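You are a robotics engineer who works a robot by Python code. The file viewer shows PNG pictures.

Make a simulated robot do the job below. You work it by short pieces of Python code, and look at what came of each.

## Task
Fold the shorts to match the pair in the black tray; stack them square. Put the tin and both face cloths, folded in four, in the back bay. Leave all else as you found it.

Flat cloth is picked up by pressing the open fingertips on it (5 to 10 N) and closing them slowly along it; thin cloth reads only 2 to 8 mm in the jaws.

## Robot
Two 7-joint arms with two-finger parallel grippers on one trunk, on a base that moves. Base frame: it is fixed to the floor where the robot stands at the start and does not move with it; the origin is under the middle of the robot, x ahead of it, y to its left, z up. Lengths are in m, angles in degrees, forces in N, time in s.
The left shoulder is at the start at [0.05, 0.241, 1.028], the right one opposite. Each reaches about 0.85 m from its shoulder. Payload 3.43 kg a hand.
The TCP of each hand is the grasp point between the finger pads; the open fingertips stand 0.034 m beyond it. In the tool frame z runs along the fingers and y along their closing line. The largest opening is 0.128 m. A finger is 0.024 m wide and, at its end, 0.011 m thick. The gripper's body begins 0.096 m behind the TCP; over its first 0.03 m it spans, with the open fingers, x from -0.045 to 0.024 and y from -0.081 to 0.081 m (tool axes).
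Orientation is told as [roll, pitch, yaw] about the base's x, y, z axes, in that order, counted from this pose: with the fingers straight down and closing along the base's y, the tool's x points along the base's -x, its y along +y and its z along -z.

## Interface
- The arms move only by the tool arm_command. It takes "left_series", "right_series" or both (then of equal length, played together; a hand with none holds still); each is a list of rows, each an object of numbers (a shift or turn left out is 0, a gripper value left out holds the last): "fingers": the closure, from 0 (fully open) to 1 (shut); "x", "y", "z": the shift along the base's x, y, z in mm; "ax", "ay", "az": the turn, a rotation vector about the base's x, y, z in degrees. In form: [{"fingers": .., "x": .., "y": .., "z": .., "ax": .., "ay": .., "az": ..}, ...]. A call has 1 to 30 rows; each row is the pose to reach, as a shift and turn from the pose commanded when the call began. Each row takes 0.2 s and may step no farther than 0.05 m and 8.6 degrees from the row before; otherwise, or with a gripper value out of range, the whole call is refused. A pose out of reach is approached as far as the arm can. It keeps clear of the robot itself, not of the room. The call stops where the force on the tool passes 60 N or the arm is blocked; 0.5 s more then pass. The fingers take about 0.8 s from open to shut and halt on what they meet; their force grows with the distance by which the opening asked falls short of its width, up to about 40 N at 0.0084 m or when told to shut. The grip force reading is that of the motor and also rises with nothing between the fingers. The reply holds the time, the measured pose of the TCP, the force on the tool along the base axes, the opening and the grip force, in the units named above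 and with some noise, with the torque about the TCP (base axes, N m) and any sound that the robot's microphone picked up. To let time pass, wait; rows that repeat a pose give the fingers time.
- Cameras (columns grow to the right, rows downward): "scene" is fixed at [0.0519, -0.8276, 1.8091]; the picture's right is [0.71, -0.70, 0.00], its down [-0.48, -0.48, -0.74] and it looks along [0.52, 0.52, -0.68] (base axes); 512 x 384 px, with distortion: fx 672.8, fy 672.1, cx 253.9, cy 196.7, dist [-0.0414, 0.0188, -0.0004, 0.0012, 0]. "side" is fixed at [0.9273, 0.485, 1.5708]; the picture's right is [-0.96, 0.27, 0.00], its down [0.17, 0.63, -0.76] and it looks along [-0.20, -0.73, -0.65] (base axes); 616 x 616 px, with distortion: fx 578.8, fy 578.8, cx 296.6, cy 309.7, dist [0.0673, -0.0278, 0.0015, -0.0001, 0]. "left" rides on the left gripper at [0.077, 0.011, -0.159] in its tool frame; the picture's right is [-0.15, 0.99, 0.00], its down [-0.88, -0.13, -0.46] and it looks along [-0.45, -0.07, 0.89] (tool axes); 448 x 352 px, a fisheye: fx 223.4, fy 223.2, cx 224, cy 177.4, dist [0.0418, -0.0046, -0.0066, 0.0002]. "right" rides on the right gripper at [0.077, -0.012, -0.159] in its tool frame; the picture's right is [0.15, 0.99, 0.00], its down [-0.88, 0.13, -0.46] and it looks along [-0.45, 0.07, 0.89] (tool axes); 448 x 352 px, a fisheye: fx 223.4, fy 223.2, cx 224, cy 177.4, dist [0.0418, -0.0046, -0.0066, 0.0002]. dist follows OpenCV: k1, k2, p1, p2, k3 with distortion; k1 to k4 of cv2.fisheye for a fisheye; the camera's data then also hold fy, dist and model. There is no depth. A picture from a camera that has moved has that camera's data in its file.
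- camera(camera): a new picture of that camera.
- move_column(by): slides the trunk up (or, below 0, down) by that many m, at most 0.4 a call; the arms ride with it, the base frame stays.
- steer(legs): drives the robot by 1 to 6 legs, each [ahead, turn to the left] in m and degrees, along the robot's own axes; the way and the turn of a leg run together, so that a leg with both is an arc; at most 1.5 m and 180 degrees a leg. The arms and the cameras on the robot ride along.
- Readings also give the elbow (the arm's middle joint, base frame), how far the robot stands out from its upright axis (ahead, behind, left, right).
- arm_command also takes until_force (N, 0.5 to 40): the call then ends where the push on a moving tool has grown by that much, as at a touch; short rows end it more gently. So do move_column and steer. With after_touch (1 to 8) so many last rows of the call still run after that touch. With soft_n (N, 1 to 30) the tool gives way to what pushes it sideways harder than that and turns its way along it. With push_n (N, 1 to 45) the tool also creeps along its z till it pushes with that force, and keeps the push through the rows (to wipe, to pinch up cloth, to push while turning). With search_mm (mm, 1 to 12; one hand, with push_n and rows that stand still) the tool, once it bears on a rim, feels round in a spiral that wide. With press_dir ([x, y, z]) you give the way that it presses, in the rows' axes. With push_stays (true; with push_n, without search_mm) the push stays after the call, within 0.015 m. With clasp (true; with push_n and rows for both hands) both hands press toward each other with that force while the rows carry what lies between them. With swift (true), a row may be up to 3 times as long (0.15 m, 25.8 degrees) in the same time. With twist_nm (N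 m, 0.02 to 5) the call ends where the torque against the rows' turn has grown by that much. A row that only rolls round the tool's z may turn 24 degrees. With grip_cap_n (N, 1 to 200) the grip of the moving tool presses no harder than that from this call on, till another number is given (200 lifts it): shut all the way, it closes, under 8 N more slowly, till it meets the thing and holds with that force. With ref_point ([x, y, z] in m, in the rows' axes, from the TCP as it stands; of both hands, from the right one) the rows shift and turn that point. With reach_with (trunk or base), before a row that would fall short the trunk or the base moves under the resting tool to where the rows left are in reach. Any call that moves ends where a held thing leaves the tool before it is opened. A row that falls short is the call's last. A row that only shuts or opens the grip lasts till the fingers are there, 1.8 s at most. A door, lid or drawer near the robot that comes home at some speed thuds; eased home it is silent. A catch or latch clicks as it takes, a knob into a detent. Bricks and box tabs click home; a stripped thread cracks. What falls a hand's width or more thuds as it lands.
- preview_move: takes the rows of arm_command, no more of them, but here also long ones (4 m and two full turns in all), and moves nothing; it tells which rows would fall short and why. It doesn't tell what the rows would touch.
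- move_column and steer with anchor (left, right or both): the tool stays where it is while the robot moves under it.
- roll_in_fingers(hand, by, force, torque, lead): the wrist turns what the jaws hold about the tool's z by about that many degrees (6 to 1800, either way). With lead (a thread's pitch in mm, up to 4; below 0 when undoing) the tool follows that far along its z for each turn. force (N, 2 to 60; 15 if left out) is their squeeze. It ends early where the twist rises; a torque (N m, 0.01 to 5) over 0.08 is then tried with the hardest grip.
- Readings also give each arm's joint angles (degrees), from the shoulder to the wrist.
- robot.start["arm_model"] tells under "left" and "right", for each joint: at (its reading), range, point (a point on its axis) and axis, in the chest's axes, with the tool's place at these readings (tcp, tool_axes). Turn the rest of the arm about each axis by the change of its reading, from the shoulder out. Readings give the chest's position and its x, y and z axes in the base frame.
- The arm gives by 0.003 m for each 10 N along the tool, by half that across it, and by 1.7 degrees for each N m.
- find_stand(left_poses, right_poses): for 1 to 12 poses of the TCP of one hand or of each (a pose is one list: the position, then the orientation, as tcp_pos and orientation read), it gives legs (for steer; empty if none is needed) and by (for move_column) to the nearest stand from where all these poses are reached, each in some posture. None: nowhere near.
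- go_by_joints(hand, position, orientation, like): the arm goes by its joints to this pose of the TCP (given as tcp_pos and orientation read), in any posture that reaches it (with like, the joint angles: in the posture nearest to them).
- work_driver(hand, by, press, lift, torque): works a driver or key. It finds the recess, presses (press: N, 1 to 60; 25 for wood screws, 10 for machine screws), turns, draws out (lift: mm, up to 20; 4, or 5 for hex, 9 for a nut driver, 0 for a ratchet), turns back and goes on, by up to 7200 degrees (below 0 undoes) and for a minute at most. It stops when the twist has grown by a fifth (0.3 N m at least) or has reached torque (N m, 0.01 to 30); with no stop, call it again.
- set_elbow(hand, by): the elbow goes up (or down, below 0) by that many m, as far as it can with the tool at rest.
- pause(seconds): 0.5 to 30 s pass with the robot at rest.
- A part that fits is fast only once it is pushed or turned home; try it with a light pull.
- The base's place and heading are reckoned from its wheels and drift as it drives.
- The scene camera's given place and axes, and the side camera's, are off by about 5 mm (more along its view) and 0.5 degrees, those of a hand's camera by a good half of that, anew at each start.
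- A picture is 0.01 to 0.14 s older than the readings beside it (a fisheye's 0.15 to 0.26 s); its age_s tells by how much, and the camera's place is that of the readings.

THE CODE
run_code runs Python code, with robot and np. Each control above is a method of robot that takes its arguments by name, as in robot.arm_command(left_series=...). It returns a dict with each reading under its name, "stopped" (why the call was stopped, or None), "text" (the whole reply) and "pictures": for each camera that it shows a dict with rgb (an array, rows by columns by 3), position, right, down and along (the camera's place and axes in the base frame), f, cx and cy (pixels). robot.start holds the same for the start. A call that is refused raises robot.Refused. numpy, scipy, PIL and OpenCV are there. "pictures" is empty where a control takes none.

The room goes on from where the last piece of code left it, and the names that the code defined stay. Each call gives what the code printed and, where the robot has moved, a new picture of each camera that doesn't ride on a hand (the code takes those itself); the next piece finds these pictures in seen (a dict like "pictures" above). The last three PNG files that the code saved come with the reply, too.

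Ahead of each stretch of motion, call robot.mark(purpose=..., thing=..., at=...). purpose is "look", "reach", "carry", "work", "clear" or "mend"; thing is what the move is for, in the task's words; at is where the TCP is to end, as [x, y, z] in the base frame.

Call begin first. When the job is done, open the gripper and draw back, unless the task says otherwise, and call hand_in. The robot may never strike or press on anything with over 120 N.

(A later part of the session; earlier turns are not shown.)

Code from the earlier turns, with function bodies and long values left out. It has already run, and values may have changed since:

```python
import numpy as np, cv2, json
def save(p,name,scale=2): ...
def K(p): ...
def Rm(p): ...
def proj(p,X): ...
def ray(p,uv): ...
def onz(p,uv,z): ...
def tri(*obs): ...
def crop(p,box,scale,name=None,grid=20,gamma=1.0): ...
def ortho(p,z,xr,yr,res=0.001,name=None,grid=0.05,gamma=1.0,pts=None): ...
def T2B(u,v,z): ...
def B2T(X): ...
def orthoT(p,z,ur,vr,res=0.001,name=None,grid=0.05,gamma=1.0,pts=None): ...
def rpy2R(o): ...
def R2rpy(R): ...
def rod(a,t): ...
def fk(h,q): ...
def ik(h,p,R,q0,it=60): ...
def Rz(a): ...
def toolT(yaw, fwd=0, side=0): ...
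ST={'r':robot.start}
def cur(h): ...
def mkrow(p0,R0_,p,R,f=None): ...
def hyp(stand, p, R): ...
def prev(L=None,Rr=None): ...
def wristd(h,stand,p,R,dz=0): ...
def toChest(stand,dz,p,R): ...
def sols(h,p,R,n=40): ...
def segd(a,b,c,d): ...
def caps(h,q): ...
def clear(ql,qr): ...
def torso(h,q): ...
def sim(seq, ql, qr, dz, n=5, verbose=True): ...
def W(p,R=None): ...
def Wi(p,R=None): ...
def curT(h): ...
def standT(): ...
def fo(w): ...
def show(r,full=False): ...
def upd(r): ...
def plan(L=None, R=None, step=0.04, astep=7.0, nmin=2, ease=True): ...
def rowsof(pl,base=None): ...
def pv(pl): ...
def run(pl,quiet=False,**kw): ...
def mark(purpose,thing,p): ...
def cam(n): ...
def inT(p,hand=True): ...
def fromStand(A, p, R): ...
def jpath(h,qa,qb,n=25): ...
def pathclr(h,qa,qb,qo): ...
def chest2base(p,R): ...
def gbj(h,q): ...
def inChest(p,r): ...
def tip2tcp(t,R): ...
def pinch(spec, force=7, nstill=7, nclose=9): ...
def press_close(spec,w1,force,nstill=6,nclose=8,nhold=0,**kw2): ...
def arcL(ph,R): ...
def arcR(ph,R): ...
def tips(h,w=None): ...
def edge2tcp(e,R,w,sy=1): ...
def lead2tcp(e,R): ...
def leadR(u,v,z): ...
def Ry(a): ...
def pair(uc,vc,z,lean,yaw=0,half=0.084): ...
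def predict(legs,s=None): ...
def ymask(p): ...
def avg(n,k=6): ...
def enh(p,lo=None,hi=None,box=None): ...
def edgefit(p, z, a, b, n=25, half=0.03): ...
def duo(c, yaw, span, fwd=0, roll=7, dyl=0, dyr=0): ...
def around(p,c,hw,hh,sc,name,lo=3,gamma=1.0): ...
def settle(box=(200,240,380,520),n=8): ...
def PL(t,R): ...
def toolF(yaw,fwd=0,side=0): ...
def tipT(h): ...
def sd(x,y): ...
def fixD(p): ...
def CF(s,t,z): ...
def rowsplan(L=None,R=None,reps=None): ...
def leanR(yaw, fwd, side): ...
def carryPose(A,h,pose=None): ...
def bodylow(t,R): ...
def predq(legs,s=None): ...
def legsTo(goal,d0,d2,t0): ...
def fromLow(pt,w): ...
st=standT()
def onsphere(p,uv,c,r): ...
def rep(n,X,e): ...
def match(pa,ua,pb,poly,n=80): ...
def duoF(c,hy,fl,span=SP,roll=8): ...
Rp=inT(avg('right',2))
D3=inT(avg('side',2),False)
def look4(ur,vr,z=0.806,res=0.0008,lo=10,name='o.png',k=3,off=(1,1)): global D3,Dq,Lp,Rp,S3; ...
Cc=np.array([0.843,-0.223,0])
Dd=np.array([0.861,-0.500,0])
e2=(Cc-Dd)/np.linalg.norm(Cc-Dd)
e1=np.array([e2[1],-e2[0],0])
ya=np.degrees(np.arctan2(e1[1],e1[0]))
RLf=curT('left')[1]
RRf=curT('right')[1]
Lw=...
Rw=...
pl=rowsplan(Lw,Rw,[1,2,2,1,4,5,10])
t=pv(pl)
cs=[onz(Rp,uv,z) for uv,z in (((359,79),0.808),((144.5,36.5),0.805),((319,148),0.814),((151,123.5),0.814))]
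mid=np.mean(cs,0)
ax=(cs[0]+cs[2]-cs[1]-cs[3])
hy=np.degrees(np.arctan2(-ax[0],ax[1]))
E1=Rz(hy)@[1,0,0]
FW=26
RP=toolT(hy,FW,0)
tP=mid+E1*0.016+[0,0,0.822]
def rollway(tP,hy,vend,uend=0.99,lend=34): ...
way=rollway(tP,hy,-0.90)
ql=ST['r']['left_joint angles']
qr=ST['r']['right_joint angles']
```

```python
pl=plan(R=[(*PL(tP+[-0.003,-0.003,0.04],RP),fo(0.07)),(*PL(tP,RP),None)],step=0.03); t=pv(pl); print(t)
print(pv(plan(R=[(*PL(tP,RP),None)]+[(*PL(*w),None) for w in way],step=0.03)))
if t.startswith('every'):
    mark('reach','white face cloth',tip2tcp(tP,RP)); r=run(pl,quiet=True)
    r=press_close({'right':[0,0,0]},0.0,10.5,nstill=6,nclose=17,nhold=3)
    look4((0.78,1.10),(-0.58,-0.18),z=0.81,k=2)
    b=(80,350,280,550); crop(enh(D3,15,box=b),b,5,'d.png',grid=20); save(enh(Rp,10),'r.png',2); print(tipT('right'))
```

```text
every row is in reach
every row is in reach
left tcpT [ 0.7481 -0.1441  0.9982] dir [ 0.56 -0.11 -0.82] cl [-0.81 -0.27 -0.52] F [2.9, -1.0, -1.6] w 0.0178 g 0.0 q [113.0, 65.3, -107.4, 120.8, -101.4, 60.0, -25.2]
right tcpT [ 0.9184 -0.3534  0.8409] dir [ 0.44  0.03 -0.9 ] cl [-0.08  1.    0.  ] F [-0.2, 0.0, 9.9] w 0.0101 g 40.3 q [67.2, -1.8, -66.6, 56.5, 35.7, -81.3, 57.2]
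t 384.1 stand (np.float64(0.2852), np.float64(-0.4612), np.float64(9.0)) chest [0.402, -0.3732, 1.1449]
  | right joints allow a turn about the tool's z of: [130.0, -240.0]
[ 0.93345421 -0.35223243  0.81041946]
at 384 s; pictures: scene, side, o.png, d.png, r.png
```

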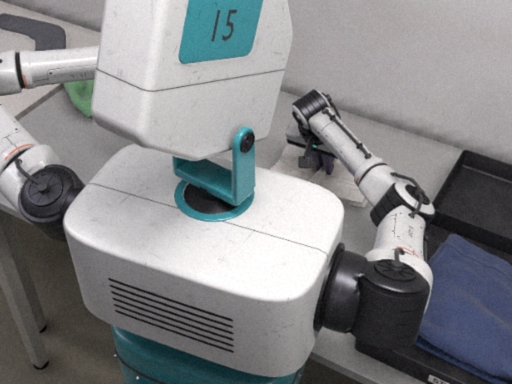

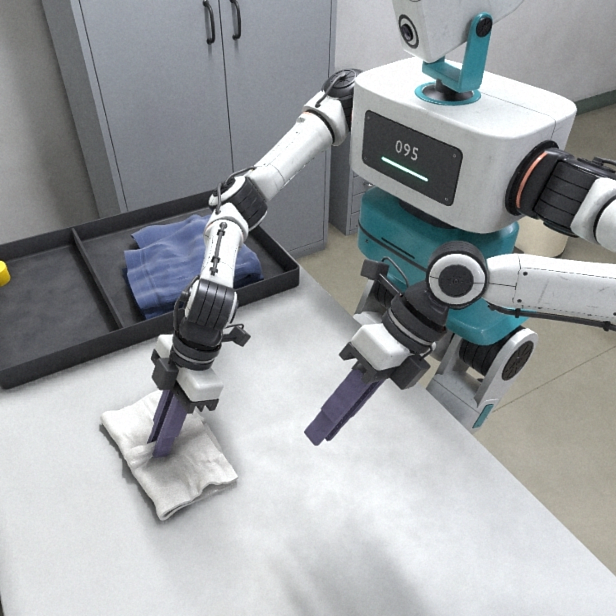

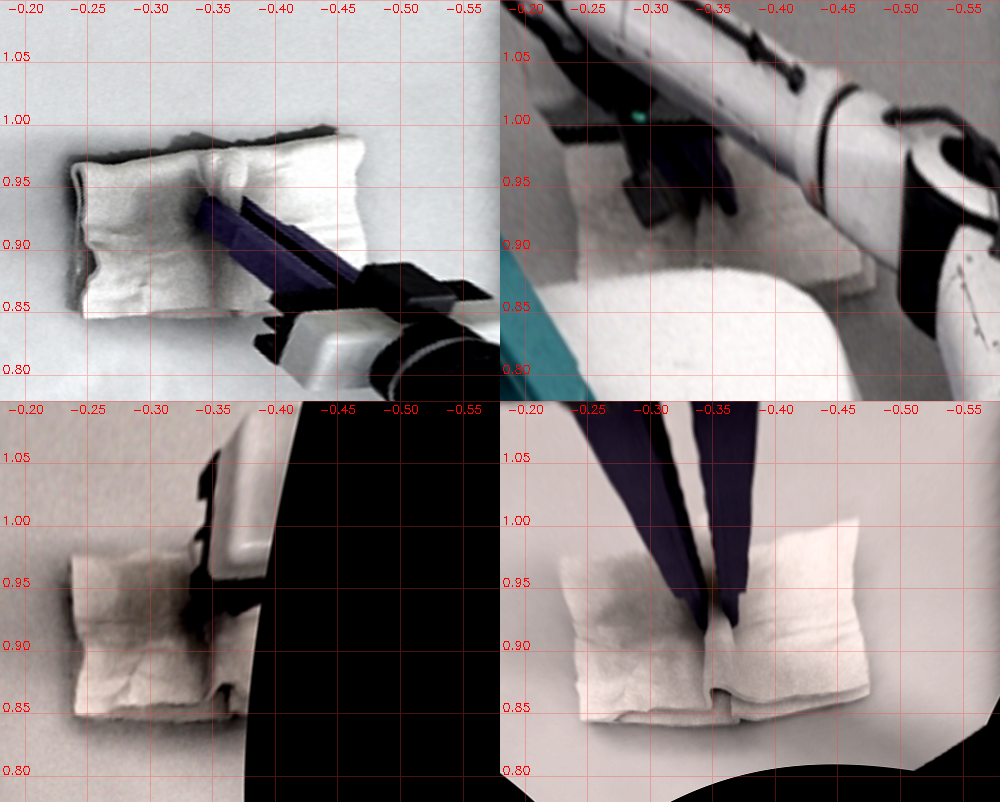

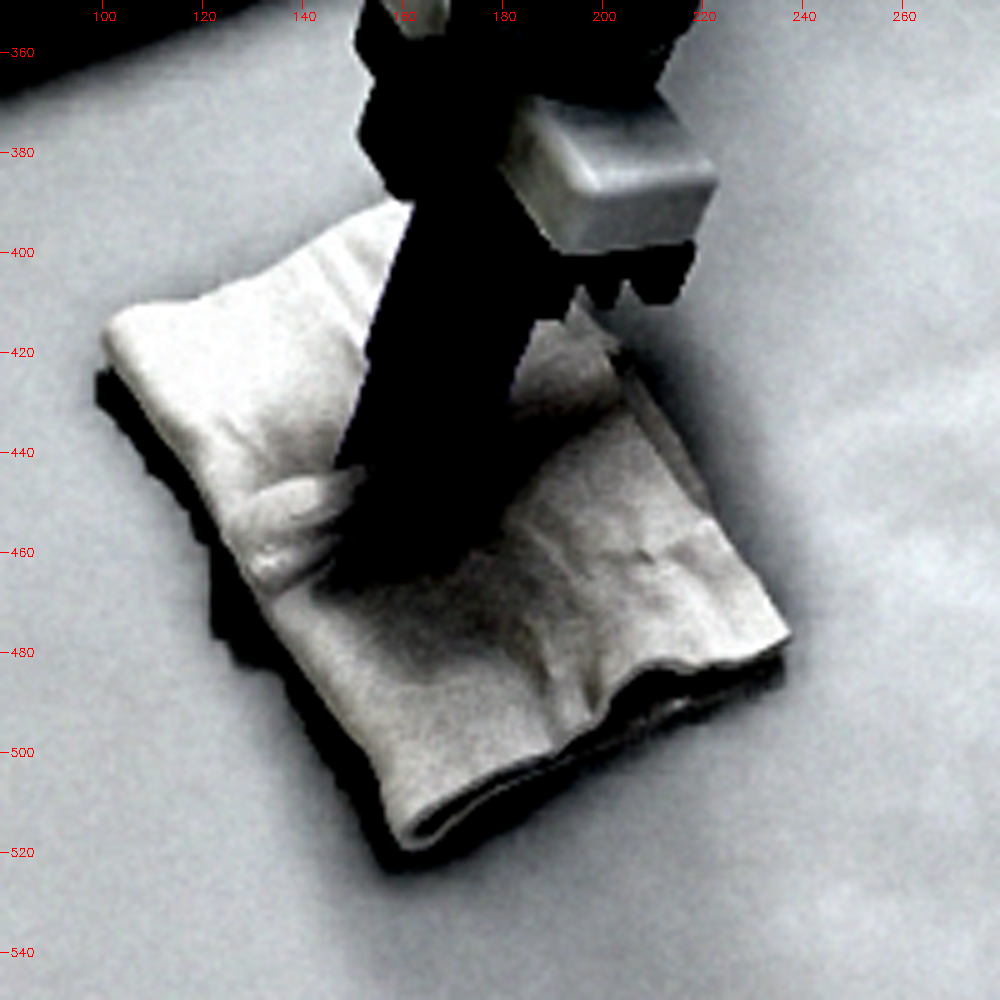

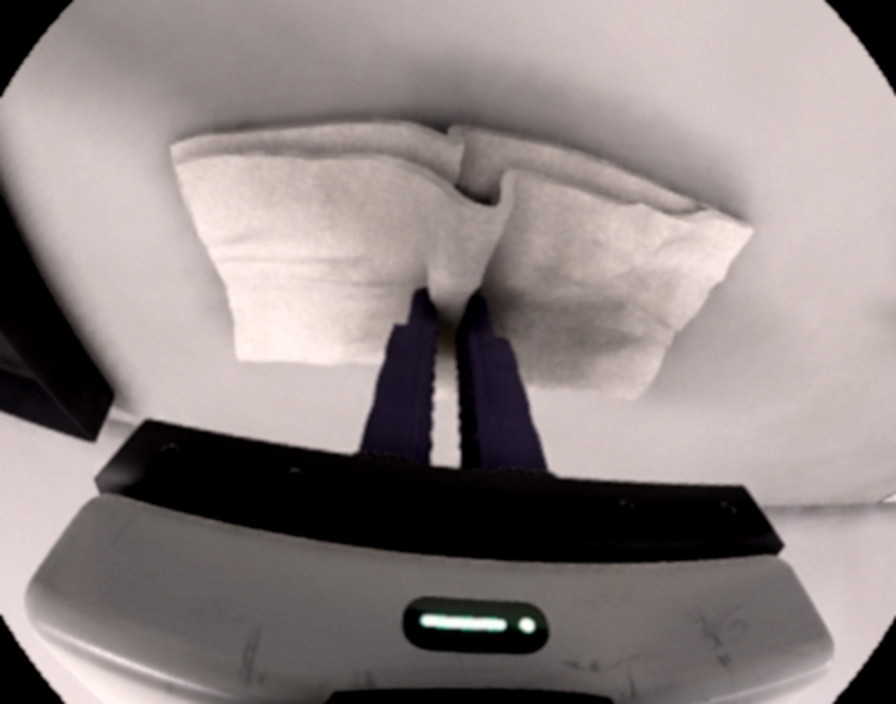

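```python
Rw=[(*PL(*w),None) for w in way]
pl=plan(R=Rw[:3],step=0.014,astep=4); t=pv(pl); print(len(pl['right']),t)
if t.startswith('every'):
    mark('work','white face cloth',Rw[3][0]); r=run(pl)
    look4((0.78,1.10),(-0.62,-0.22),z=0.815,k=2)
    b=(70,340,250,520); crop(enh(D3,10,box=b),b,5.5,'d.png',grid=20); save(enh(Rp,10),'r.png',2); print(tipT('right'))
```

```text
13 every row is in reach
left tcpT [ 0.7488 -0.1442  0.998 ] dir [ 0.56 -0.11 -0.82] cl [-0.81 -0.27 -0.52] F [2.7, -0.8, -1.5] w 0.0178 g 0.1 q [113.0, 65.3, -107.4, 120.8, -101.3, 60.1, -25.3]
right tcpT [ 0.9349 -0.4918  0.8774] dir [ 0.35  0.54 -0.76] cl [-0.13  0.84  0.53] F [0.1, 0.6, 2.1] w 0.0087 g 34.2 q [51.6, 30.4, -42.6, 81.1, 63.7, -67.5, 38.5]
t 387.1 stand (np.float64(0.2853), np.float64(-0.4613), np.float64(9.0)) chest [0.4028, -0.3731, 1.1449]
  | right joints allow a turn about the tool's z of: [170.0, -210.0]
[ 0.94696223 -0.47345462  0.8514236 ]
at 387 s; pictures: scene, side, o.png, d.png, r.png
```

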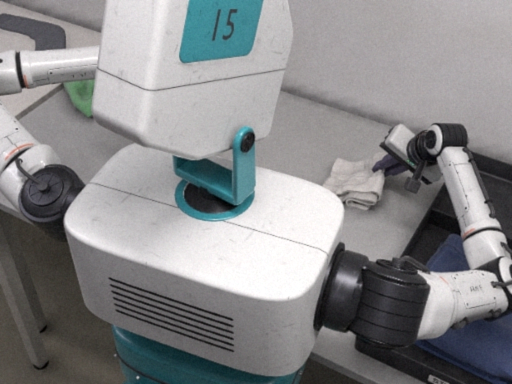

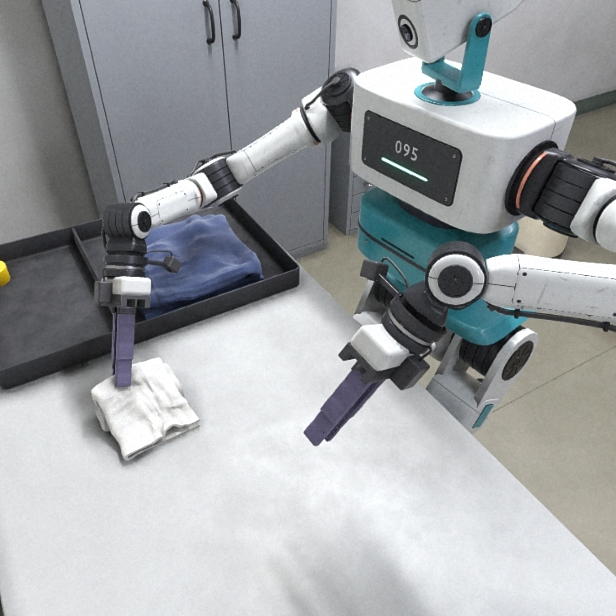

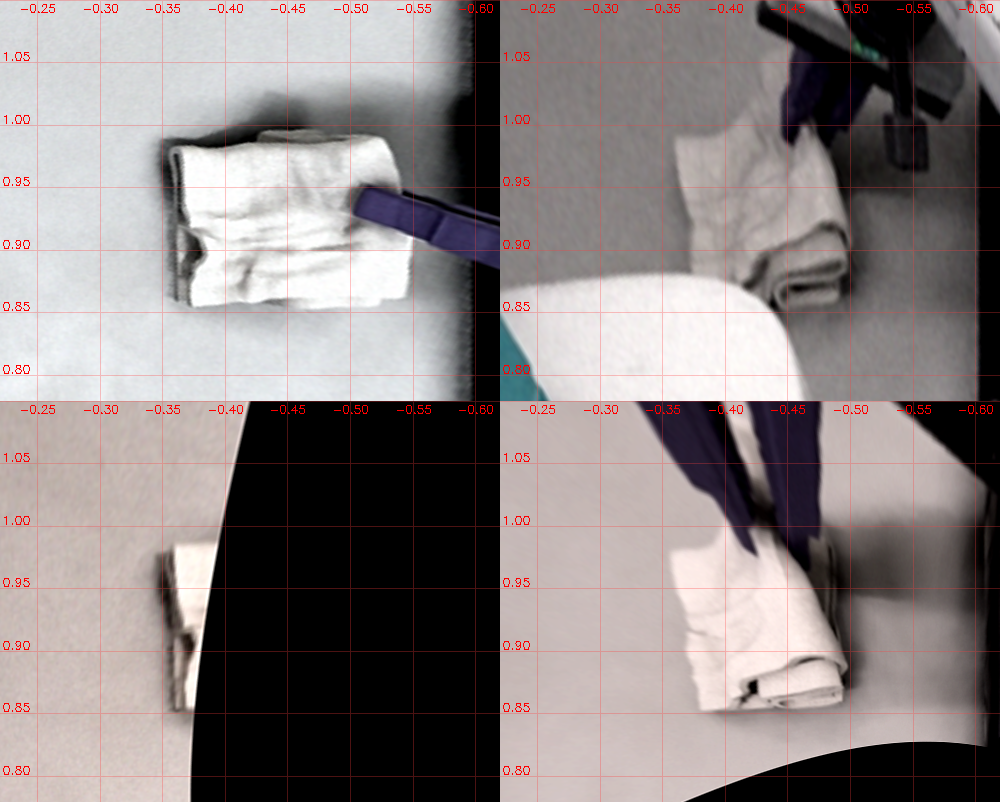

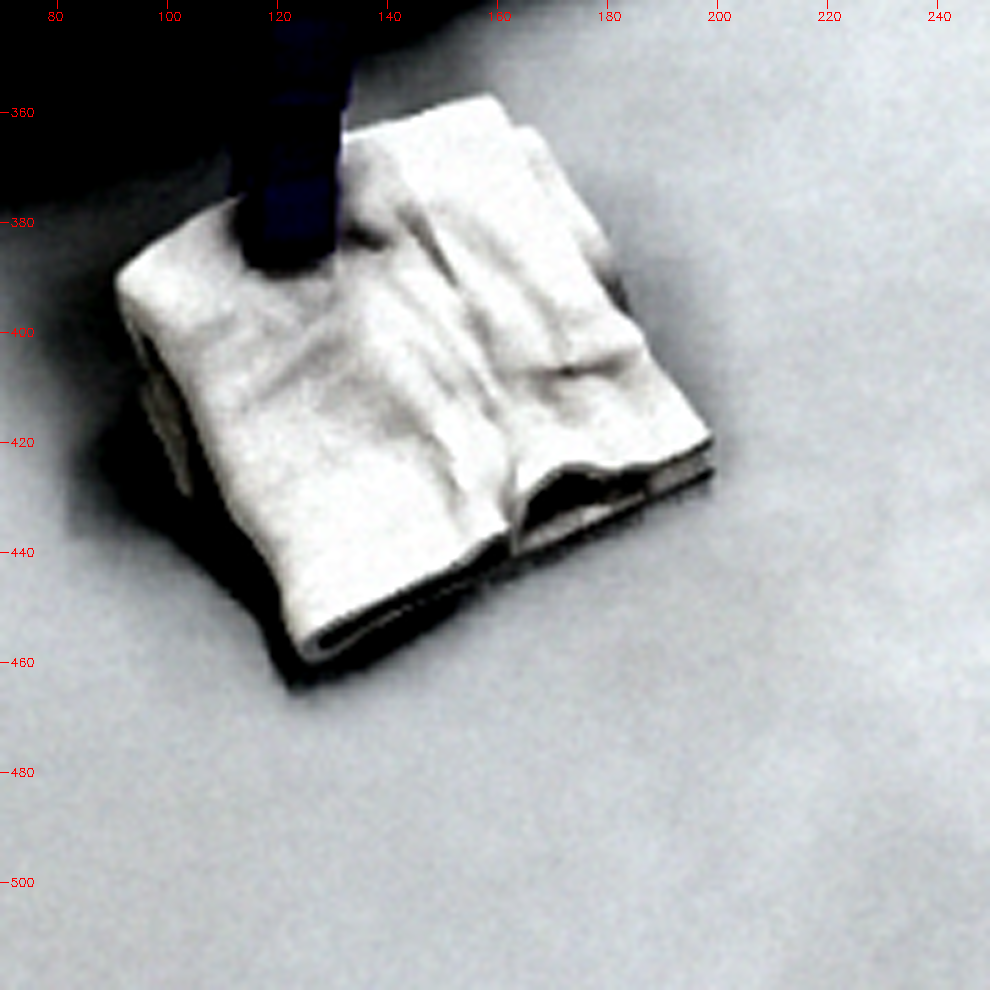

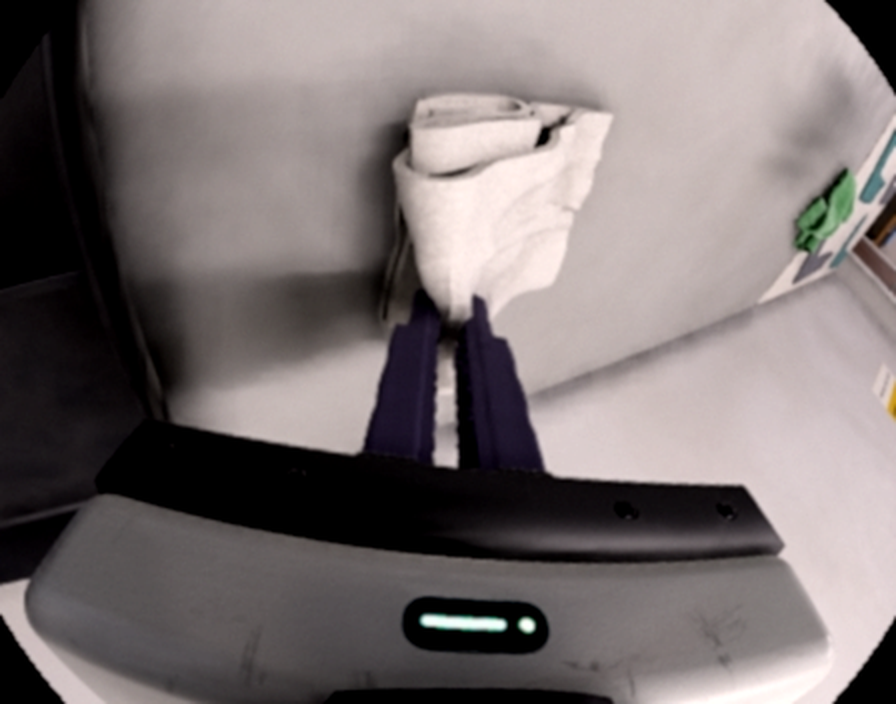

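```python
Rw=[(*PL([0.966,-0.53,0.858],leanR(14,FW,35)),None),(*PL([0.988,-0.578,0.868],leanR(17,FW,37)),None)]
pl=plan(R=Rw,step=0.014,astep=4); t=pv(pl); print(len(pl['right']),t)
if t.startswith('every'):
    r=run(pl)
    Rp=inT(avg('right',3)); S3=inT(avg('scene',4),False); D3=inT(avg('side',2),False)
    b=(40,310,200,470); crop(enh(D3,10,box=b),b,5.5,'d.png',grid=20); b=(160,20,340,200); crop(enh(Rp,30,box=b),b,5,'r.png',grid=20,gamma=1.5); b=(350,150,440,230); crop(enh(S3,10,box=b),b,10,'s.png',grid=10); print(tipT('right'))
```

```text
11 every row is in reach
left tcpT [ 0.7487 -0.144   0.9979] dir [ 0.56 -0.11 -0.82] cl [-0.81 -0.27 -0.52] F [2.6, -0.4, -1.6] w 0.0178 g 0.1 q [113.0, 65.3, -107.4, 120.8, -101.4, 60.1, -25.2]
right tcpT [ 0.9788 -0.5995  0.8926] dir [ 0.26  0.64 -0.72] cl [-0.23  0.77  0.6 ] F [-1.5, 0.7, 1.5] w 0.0086 g 33.5 q [57.1, 34.6, -35.4, 58.5, 83.6, -74.0, 6.1]
t 389.8 stand (np.float64(0.2853), np.float64(-0.4613), np.float64(9.0)) chest [0.4028, -0.3728, 1.1449]
  | right joints allow a turn about the tool's z of: [170.0, -170.0]
[ 0.98764511 -0.57759476  0.86811666]
at 390 s; pictures: scene, side, d.png, r.png, s.png
```

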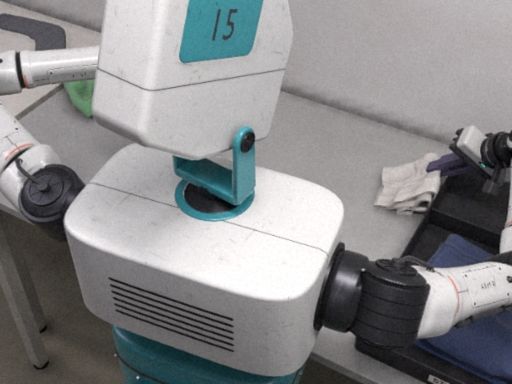

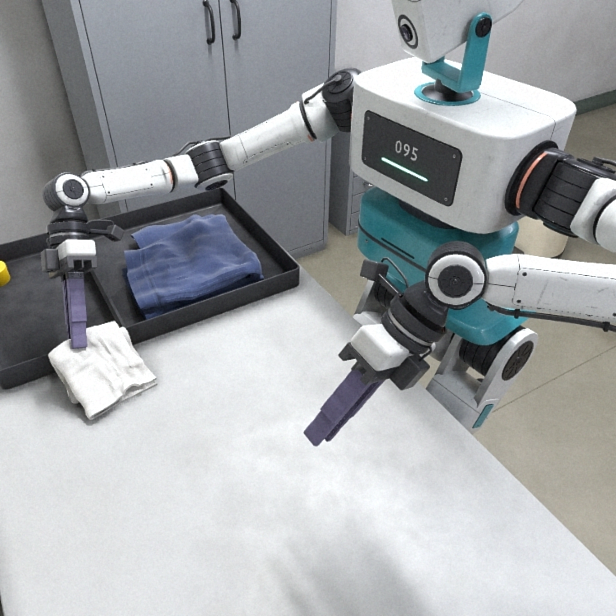

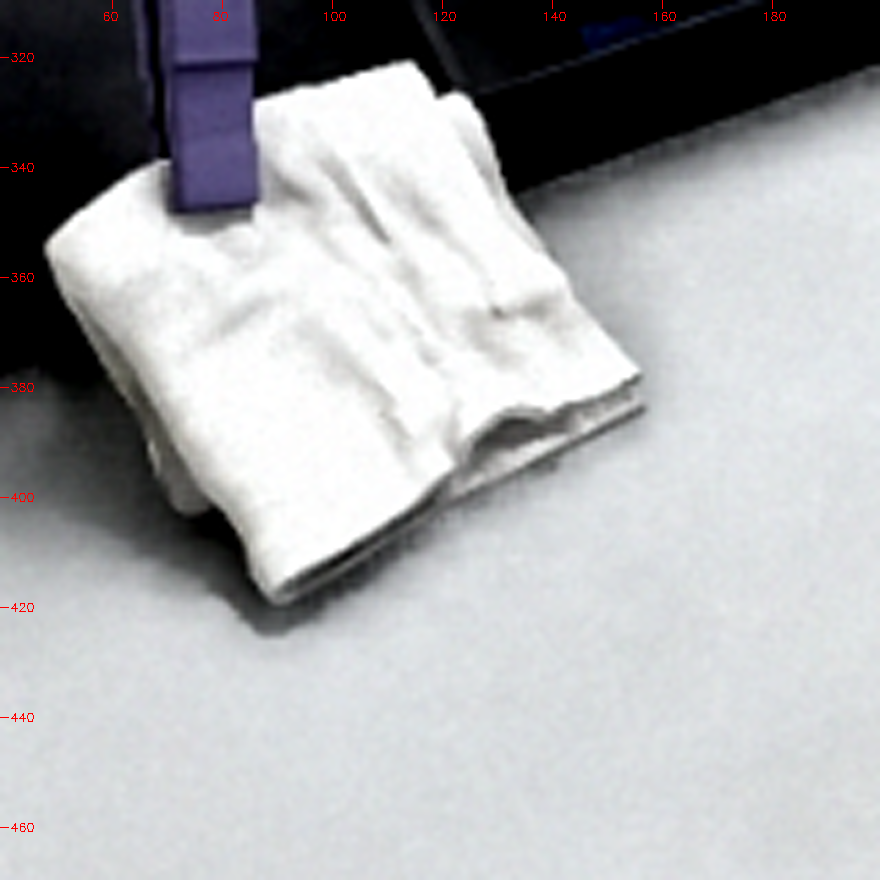

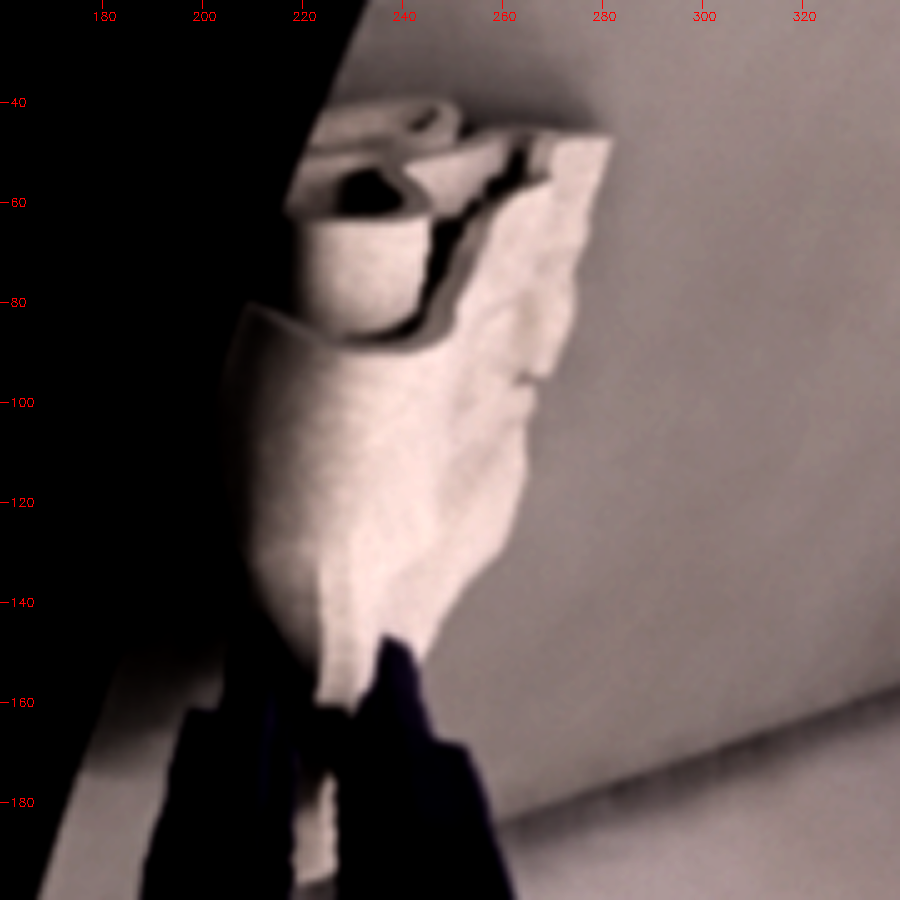

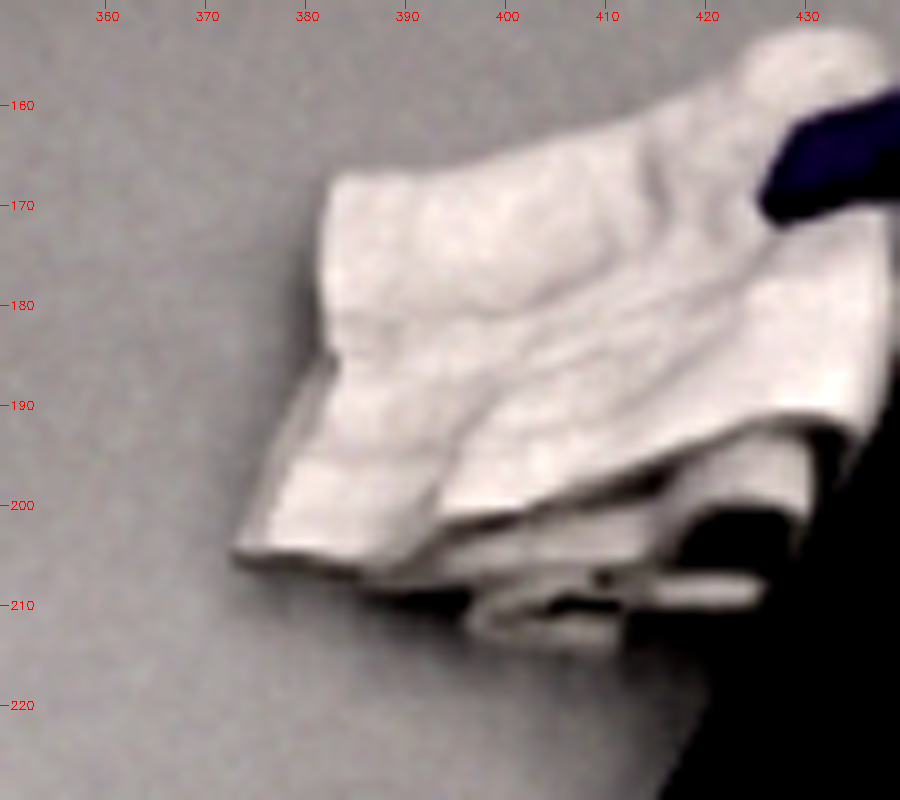

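```python
Rw=[(*PL([1.005,-0.62,0.878],leanR(13,FW,37)),None),(*PL([1.015,-0.665,0.876],leanR(7,FW,37)),None),(*PL([1.016,-0.70,0.862],leanR(3,FW,37)),None)]
pl=plan(R=Rw,step=0.012,astep=4); t=pv(pl); print(len(pl['right']),t)
if t.startswith('every'):
    mark('carry','white face cloth',tip2tcp([0.99,-0.90,0.826],leanR(-3,FW,34))); r=run(pl)
    Rp=inT(avg('right',3)); S3=inT(avg('scene',4),False); D3=inT(avg('side',2),False)
    b=(0,270,160,420); crop(enh(D3,3,box=b),b,6,'d.png',grid=20,gamma=1.5); b=(160,10,340,200); crop(enh(Rp,3,box=b),b,5,'r.png',grid=20,gamma=1.2); b=(390,150,500,240); crop(enh(S3,3,box=b),b,9,'s.png',grid=10); print(tipT('right'))
```

```text
13 every row is in reach
left tcpT [ 0.7487 -0.144   0.9979] dir [ 0.56 -0.11 -0.82] cl [-0.81 -0.27 -0.52] F [2.7, -0.4, -1.5] w 0.0178 g 0.1 q [113.0, 65.3, -107.4, 120.8, -101.4, 60.1, -25.2]
right tcpT [ 1.0029 -0.719   0.8868] dir [ 0.41  0.57 -0.72] cl [-0.05  0.8   0.6 ] F [-0.6, 0.1, 1.1] w 0.0085 g 33.4 q [54.7, 42.0, -29.9, 53.2, 83.7, -71.3, 5.3]
t 392.8 stand (np.float64(0.2853), np.float64(-0.4613), np.float64(9.0)) chest [0.4028, -0.3729, 1.1449]
  | right joints allow a turn about the tool's z of: [160.0, -170.0]
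[ 1.01677718 -0.69974741  0.86243588]
at 393 s; pictures: scene, side, d.png, r.png, s.png
```

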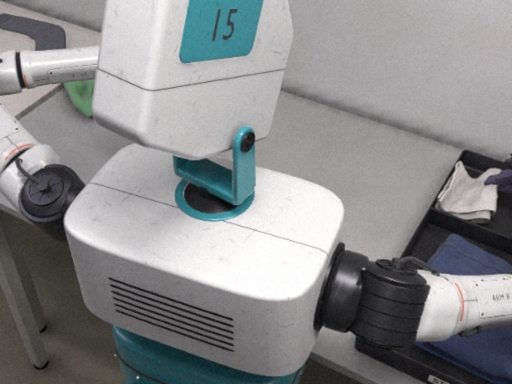

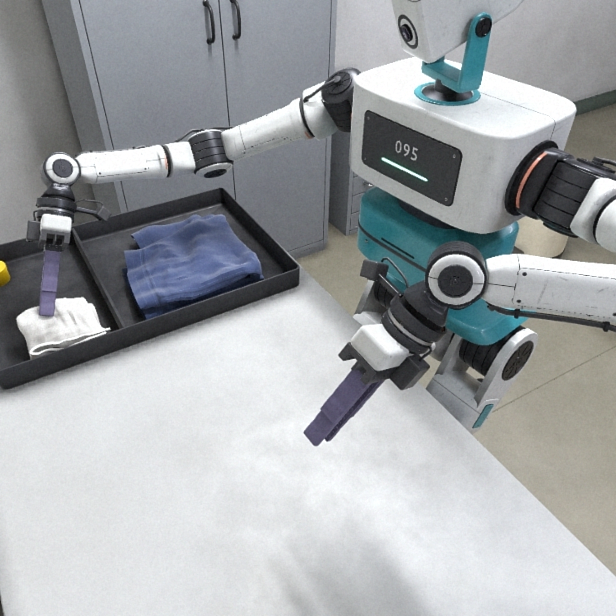

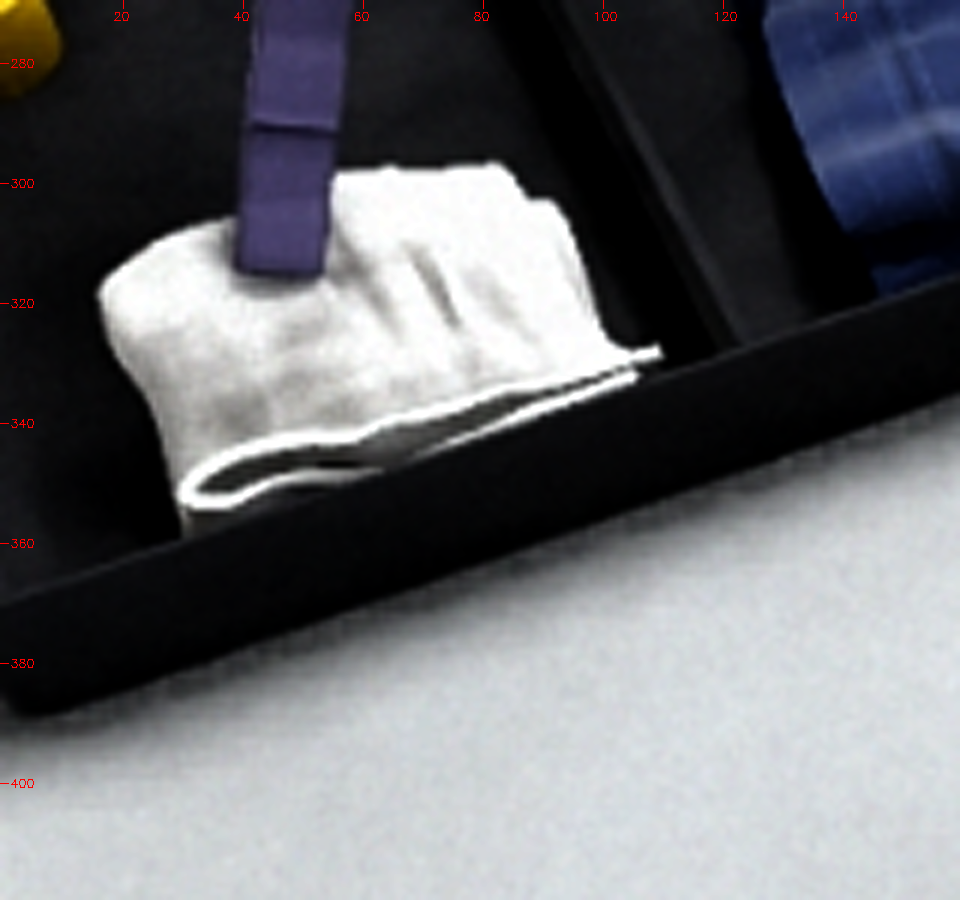

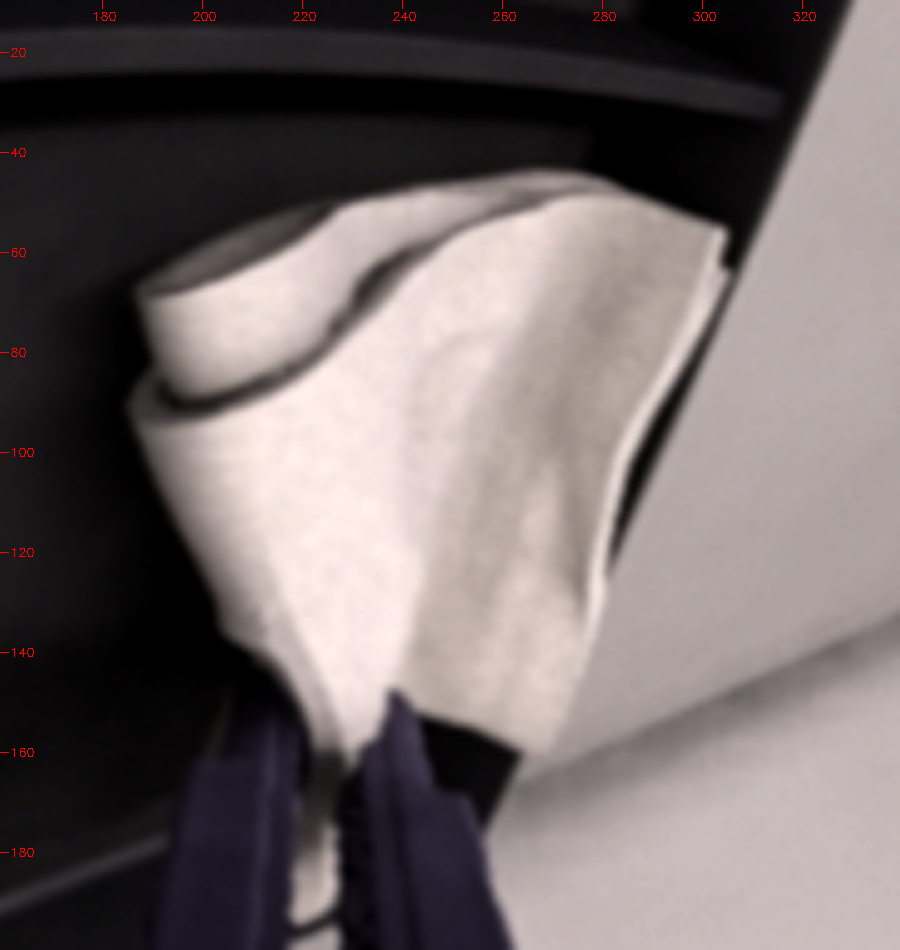

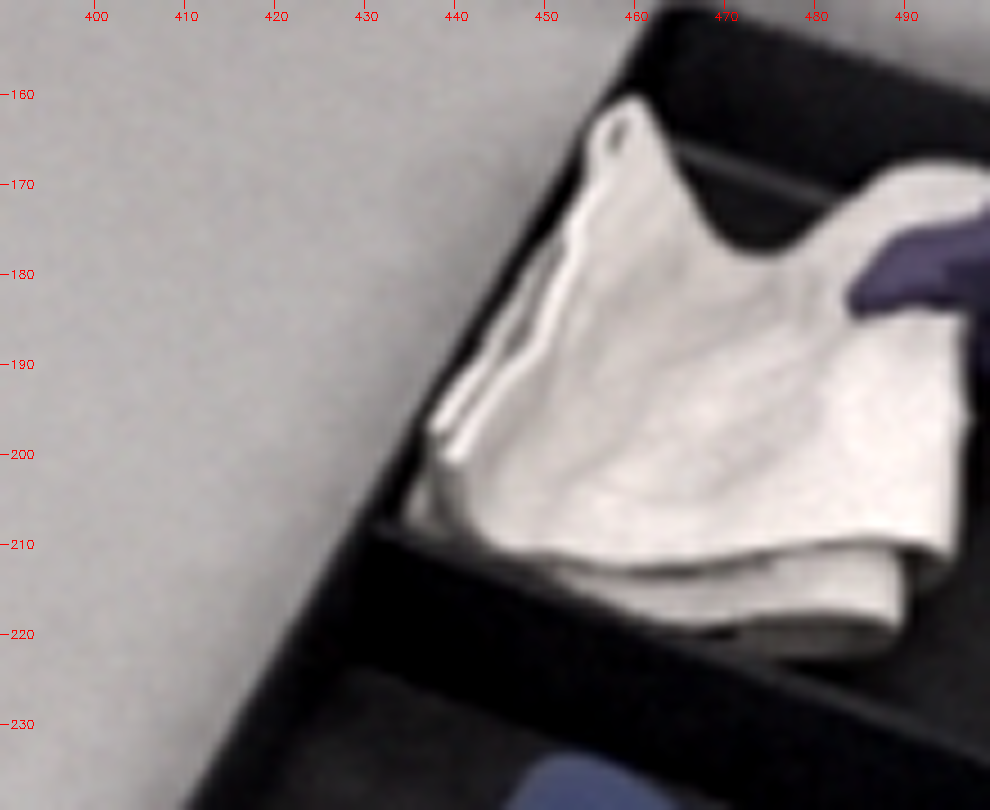

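```python
Rw=[(*PL([1.013,-0.75,0.84],leanR(0,FW,37)),None),(*PL([1.005,-0.82,0.829],leanR(-3,FW,37)),None),(*PL([0.997,-0.895,0.825],leanR(-3,FW+1,35)),None)]
pl=plan(R=Rw,step=0.016,astep=4); t=pv(pl); print(len(pl['right']),t)
if t.startswith('every'):
    r=run(pl)
    Rp=inT(avg('right',3)); D3=inT(avg('side',3),False)
    b=(0,220,130,340); crop(D3,b,7,'d.png',grid=10,gamma=1.8); save(enh(Rp,1),'r.png',2.4); print(tipT('right'))
```

```text
15 every row is in reach
left tcpT [ 0.7487 -0.1439  0.9979] dir [ 0.56 -0.11 -0.82] cl [-0.81 -0.27 -0.52] F [3.3, -0.5, -1.3] w 0.0178 g 0.1 q [113.1, 65.3, -107.3, 120.8, -101.2, 60.2, -25.3]
right tcpT [ 0.9804 -0.9118  0.8493] dir [ 0.48  0.49 -0.73] cl [0.04 0.82 0.58] F [-2.0, 0.9, 1.8] w 0.0084 g 33.2 q [65.5, 46.2, -27.0, 14.4, 86.5, -75.2, -26.1]
t 397.2 stand (np.float64(0.2852), np.float64(-0.4612), np.float64(9.0)) chest [0.4027, -0.3727, 1.1438]
  | right joints allow a turn about the tool's z of: [200.0, -140.0]
[ 0.99664328 -0.89510508  0.82454273]
at 397 s; pictures: scene, side, d.png, r.png
```

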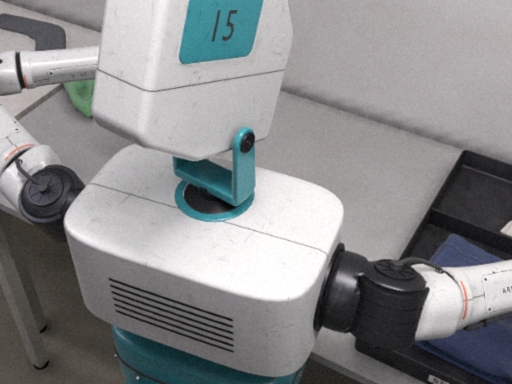

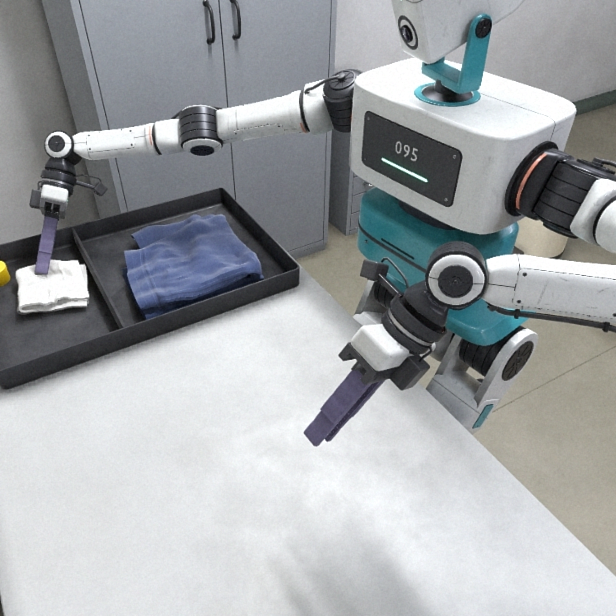

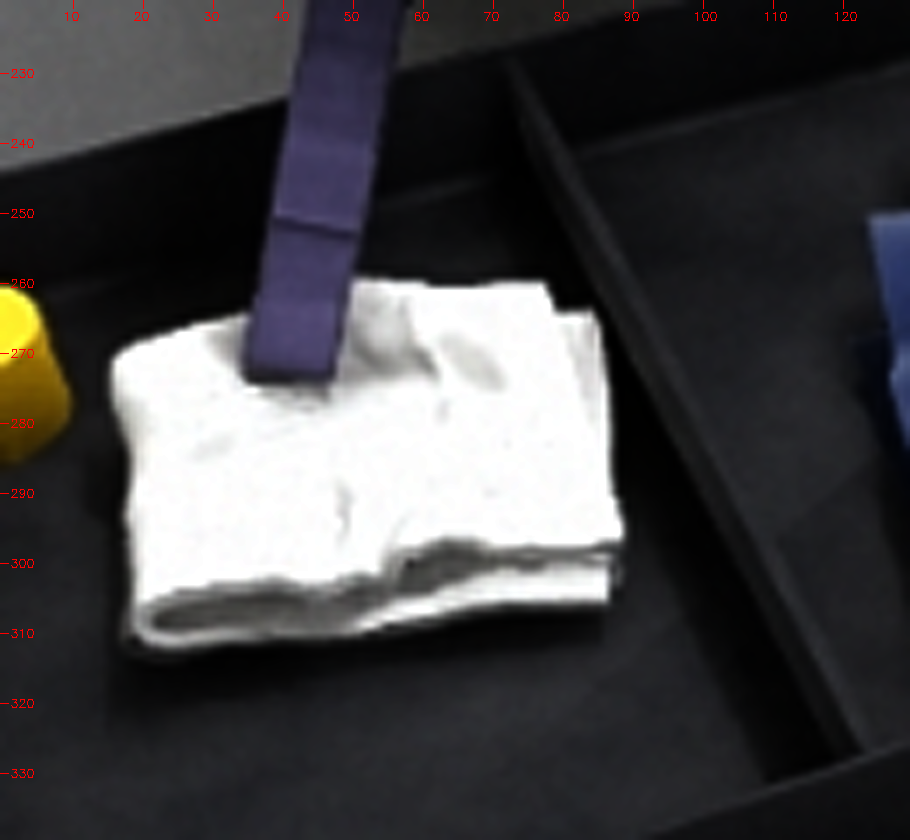

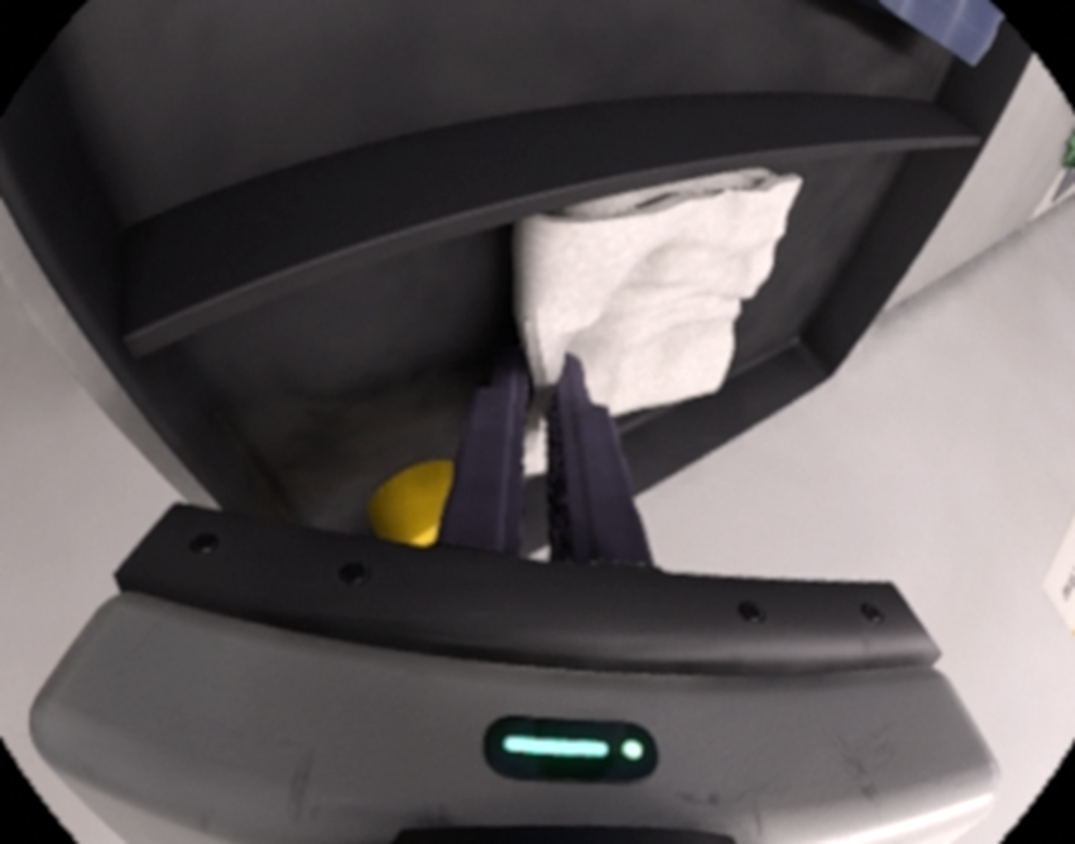

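```python
Rp=inT(avg('right',12)); D3=inT(avg('side',8),False); Dq=dict(D3); Dq['cx']=D3['cx']+1.5
b=(255,55,345,115); crop(enh(Rp,30,box=b),b,12,'r.png',grid=10,gamma=1.8)
b=(10,285,95,320); crop(D3,b,13,'d.png',grid=10,gamma=1.0)
for a,b_ in [((333,74),(88,297)),((300,162),(19,306)),((216,92),(77,260))]: print(tri((Rp,a),(Dq,b_)))
print(onz(Dq,(86,305),0.815),onz(Dq,(21,311),0.815),onz(Dq,(16,270),0.83))
```

```text
(array([ 0.93026459, -0.76822902,  0.82187442]), [0.0005, 0.0005])
(array([ 1.05207417, -0.78061414,  0.84072326]), [0.0002, 0.0002])
(array([ 0.91862064, -0.90790216,  0.82328038]), [0.0027, 0.0027])
[ 0.93912265 -0.75375049  0.815     ] [ 1.05292283 -0.79876727  0.815     ] [ 1.03577175 -0.92143598  0.83      ]
at 397 s; pictures: r.png, d.png
```

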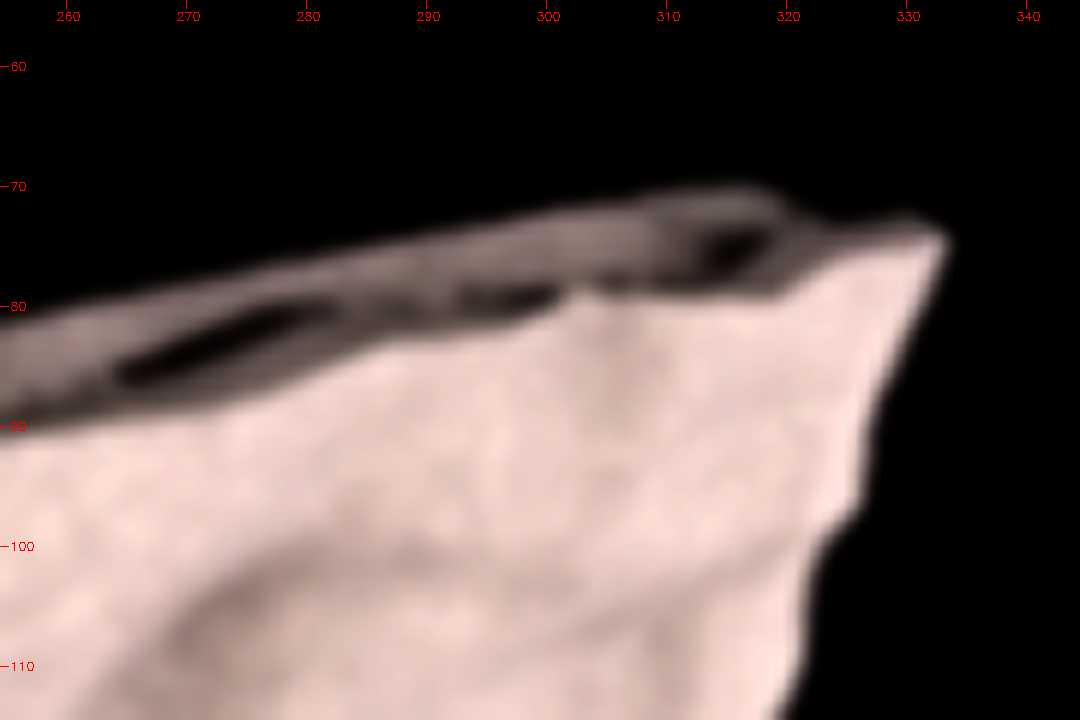

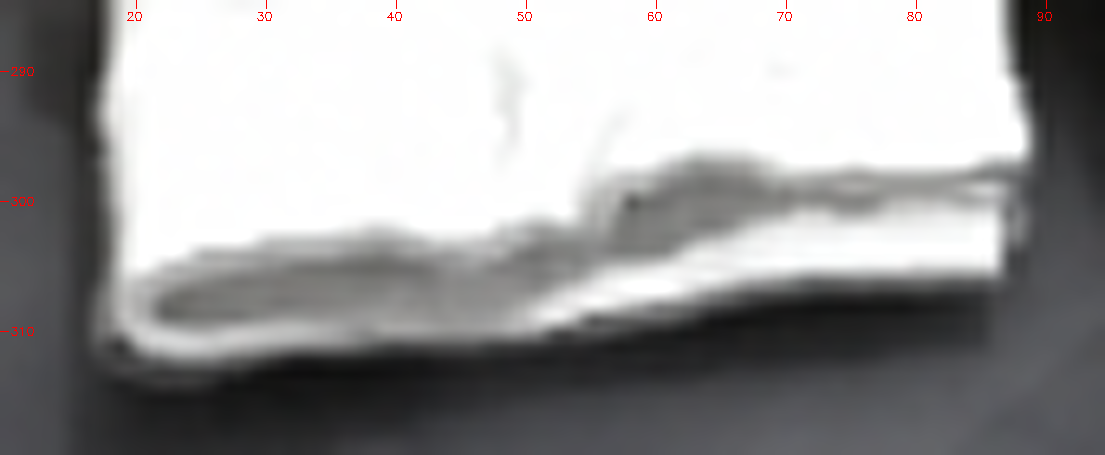

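```python
r=upd(robot.steer(legs=[[-0.003,9]],anchor='right')); show(r)
t0=np.array([0.995,-0.915,0.8245]); R1=leanR(0,FW+1,38)
Rw=[(*PL(t0,R1),None),(*PL(t0+[0,-0.001,0.0015],R1),fo(0.028)),(*PL(t0+[0,-0.004,0.002],R1),fo(0.03)),(*PL(t0+[-0.004,-0.038,0.012],R1),None),(*PL(t0+[-0.015,-0.045,0.07],leanR(0,25,26)),None),(*PL([0.96,-0.88,0.98],leanR(0,20,8)),None)]
pl=rowsplan(R=Rw,reps=[4,3,2,4,3,5]); t=pv(pl); print(t); print(bodylow(t0,R1),bodylow(t0+[-0.004,-0.038,0.012],R1))
if t.startswith('every'):
    mark('clear','white face cloth',Rw[-1][0]); r=run(pl)
    Rp=inT(avg('right',6)); D3=inT(avg('side',4),False); Dq=dict(D3); Dq['cx']=D3['cx']+1.5
    save(enh(Rp,1),'r.png',2); b=(0,220,130,340); crop(D3,b,7,'d.png',grid=10,gamma=1.6)
    ortho(enh(Rp,1),0.825,(0.87,1.14),(-1.03,-0.72),0.0004,'o.png',grid=0.02,gamma=1.5)
```

```text
left tcpT [ 0.6912 -0.0767  0.9984] dir [ 0.57 -0.02 -0.82] cl [-0.76 -0.4  -0.52] F [2.5, -0.4, -1.0] w 0.0178 g 0.0 q [112.5, 65.4, -106.5, 120.9, -101.3, 60.4, -25.4]
right tcpT [ 0.9808 -0.9119  0.8493] dir [ 0.48  0.49 -0.73] cl [0.04 0.82 0.57] F [-1.6, 2.6, 1.9] w 0.0084 g 33.5 q [40.7, 62.2, -15.5, 34.8, 96.6, -74.0, -17.8]
t 399.6 stand (np.float64(0.2837), np.float64(-0.4568), np.float64(18.3)) chest [0.4003, -0.3742, 1.1438]
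right hand would fall short: row 4, 5, 6, 7, 8, 9, 10, 11, 12, 13, 14, 15 (row 4: the arm is stretched; short by 0.008 m and 1.0 degrees; another posture of the arm reaches the last pose; with reach_with the robot looks for a place from which the rows are in reach)
([(np.float64(0.915), np.float64(-1.043), np.float64(0.857)), (np.float64(0.976), np.float64(-1.063), np.float64(0.882))], array([ 0.829, -0.997,  0.91 ])) ([(np.float64(0.911), np.float64(-1.081), np.float64(0.869)), (np.float64(0.972), np.float64(-1.101), np.float64(0.894))], array([ 0.825, -1.035,  0.922]))
at 400 s; pictures: scene, side
```

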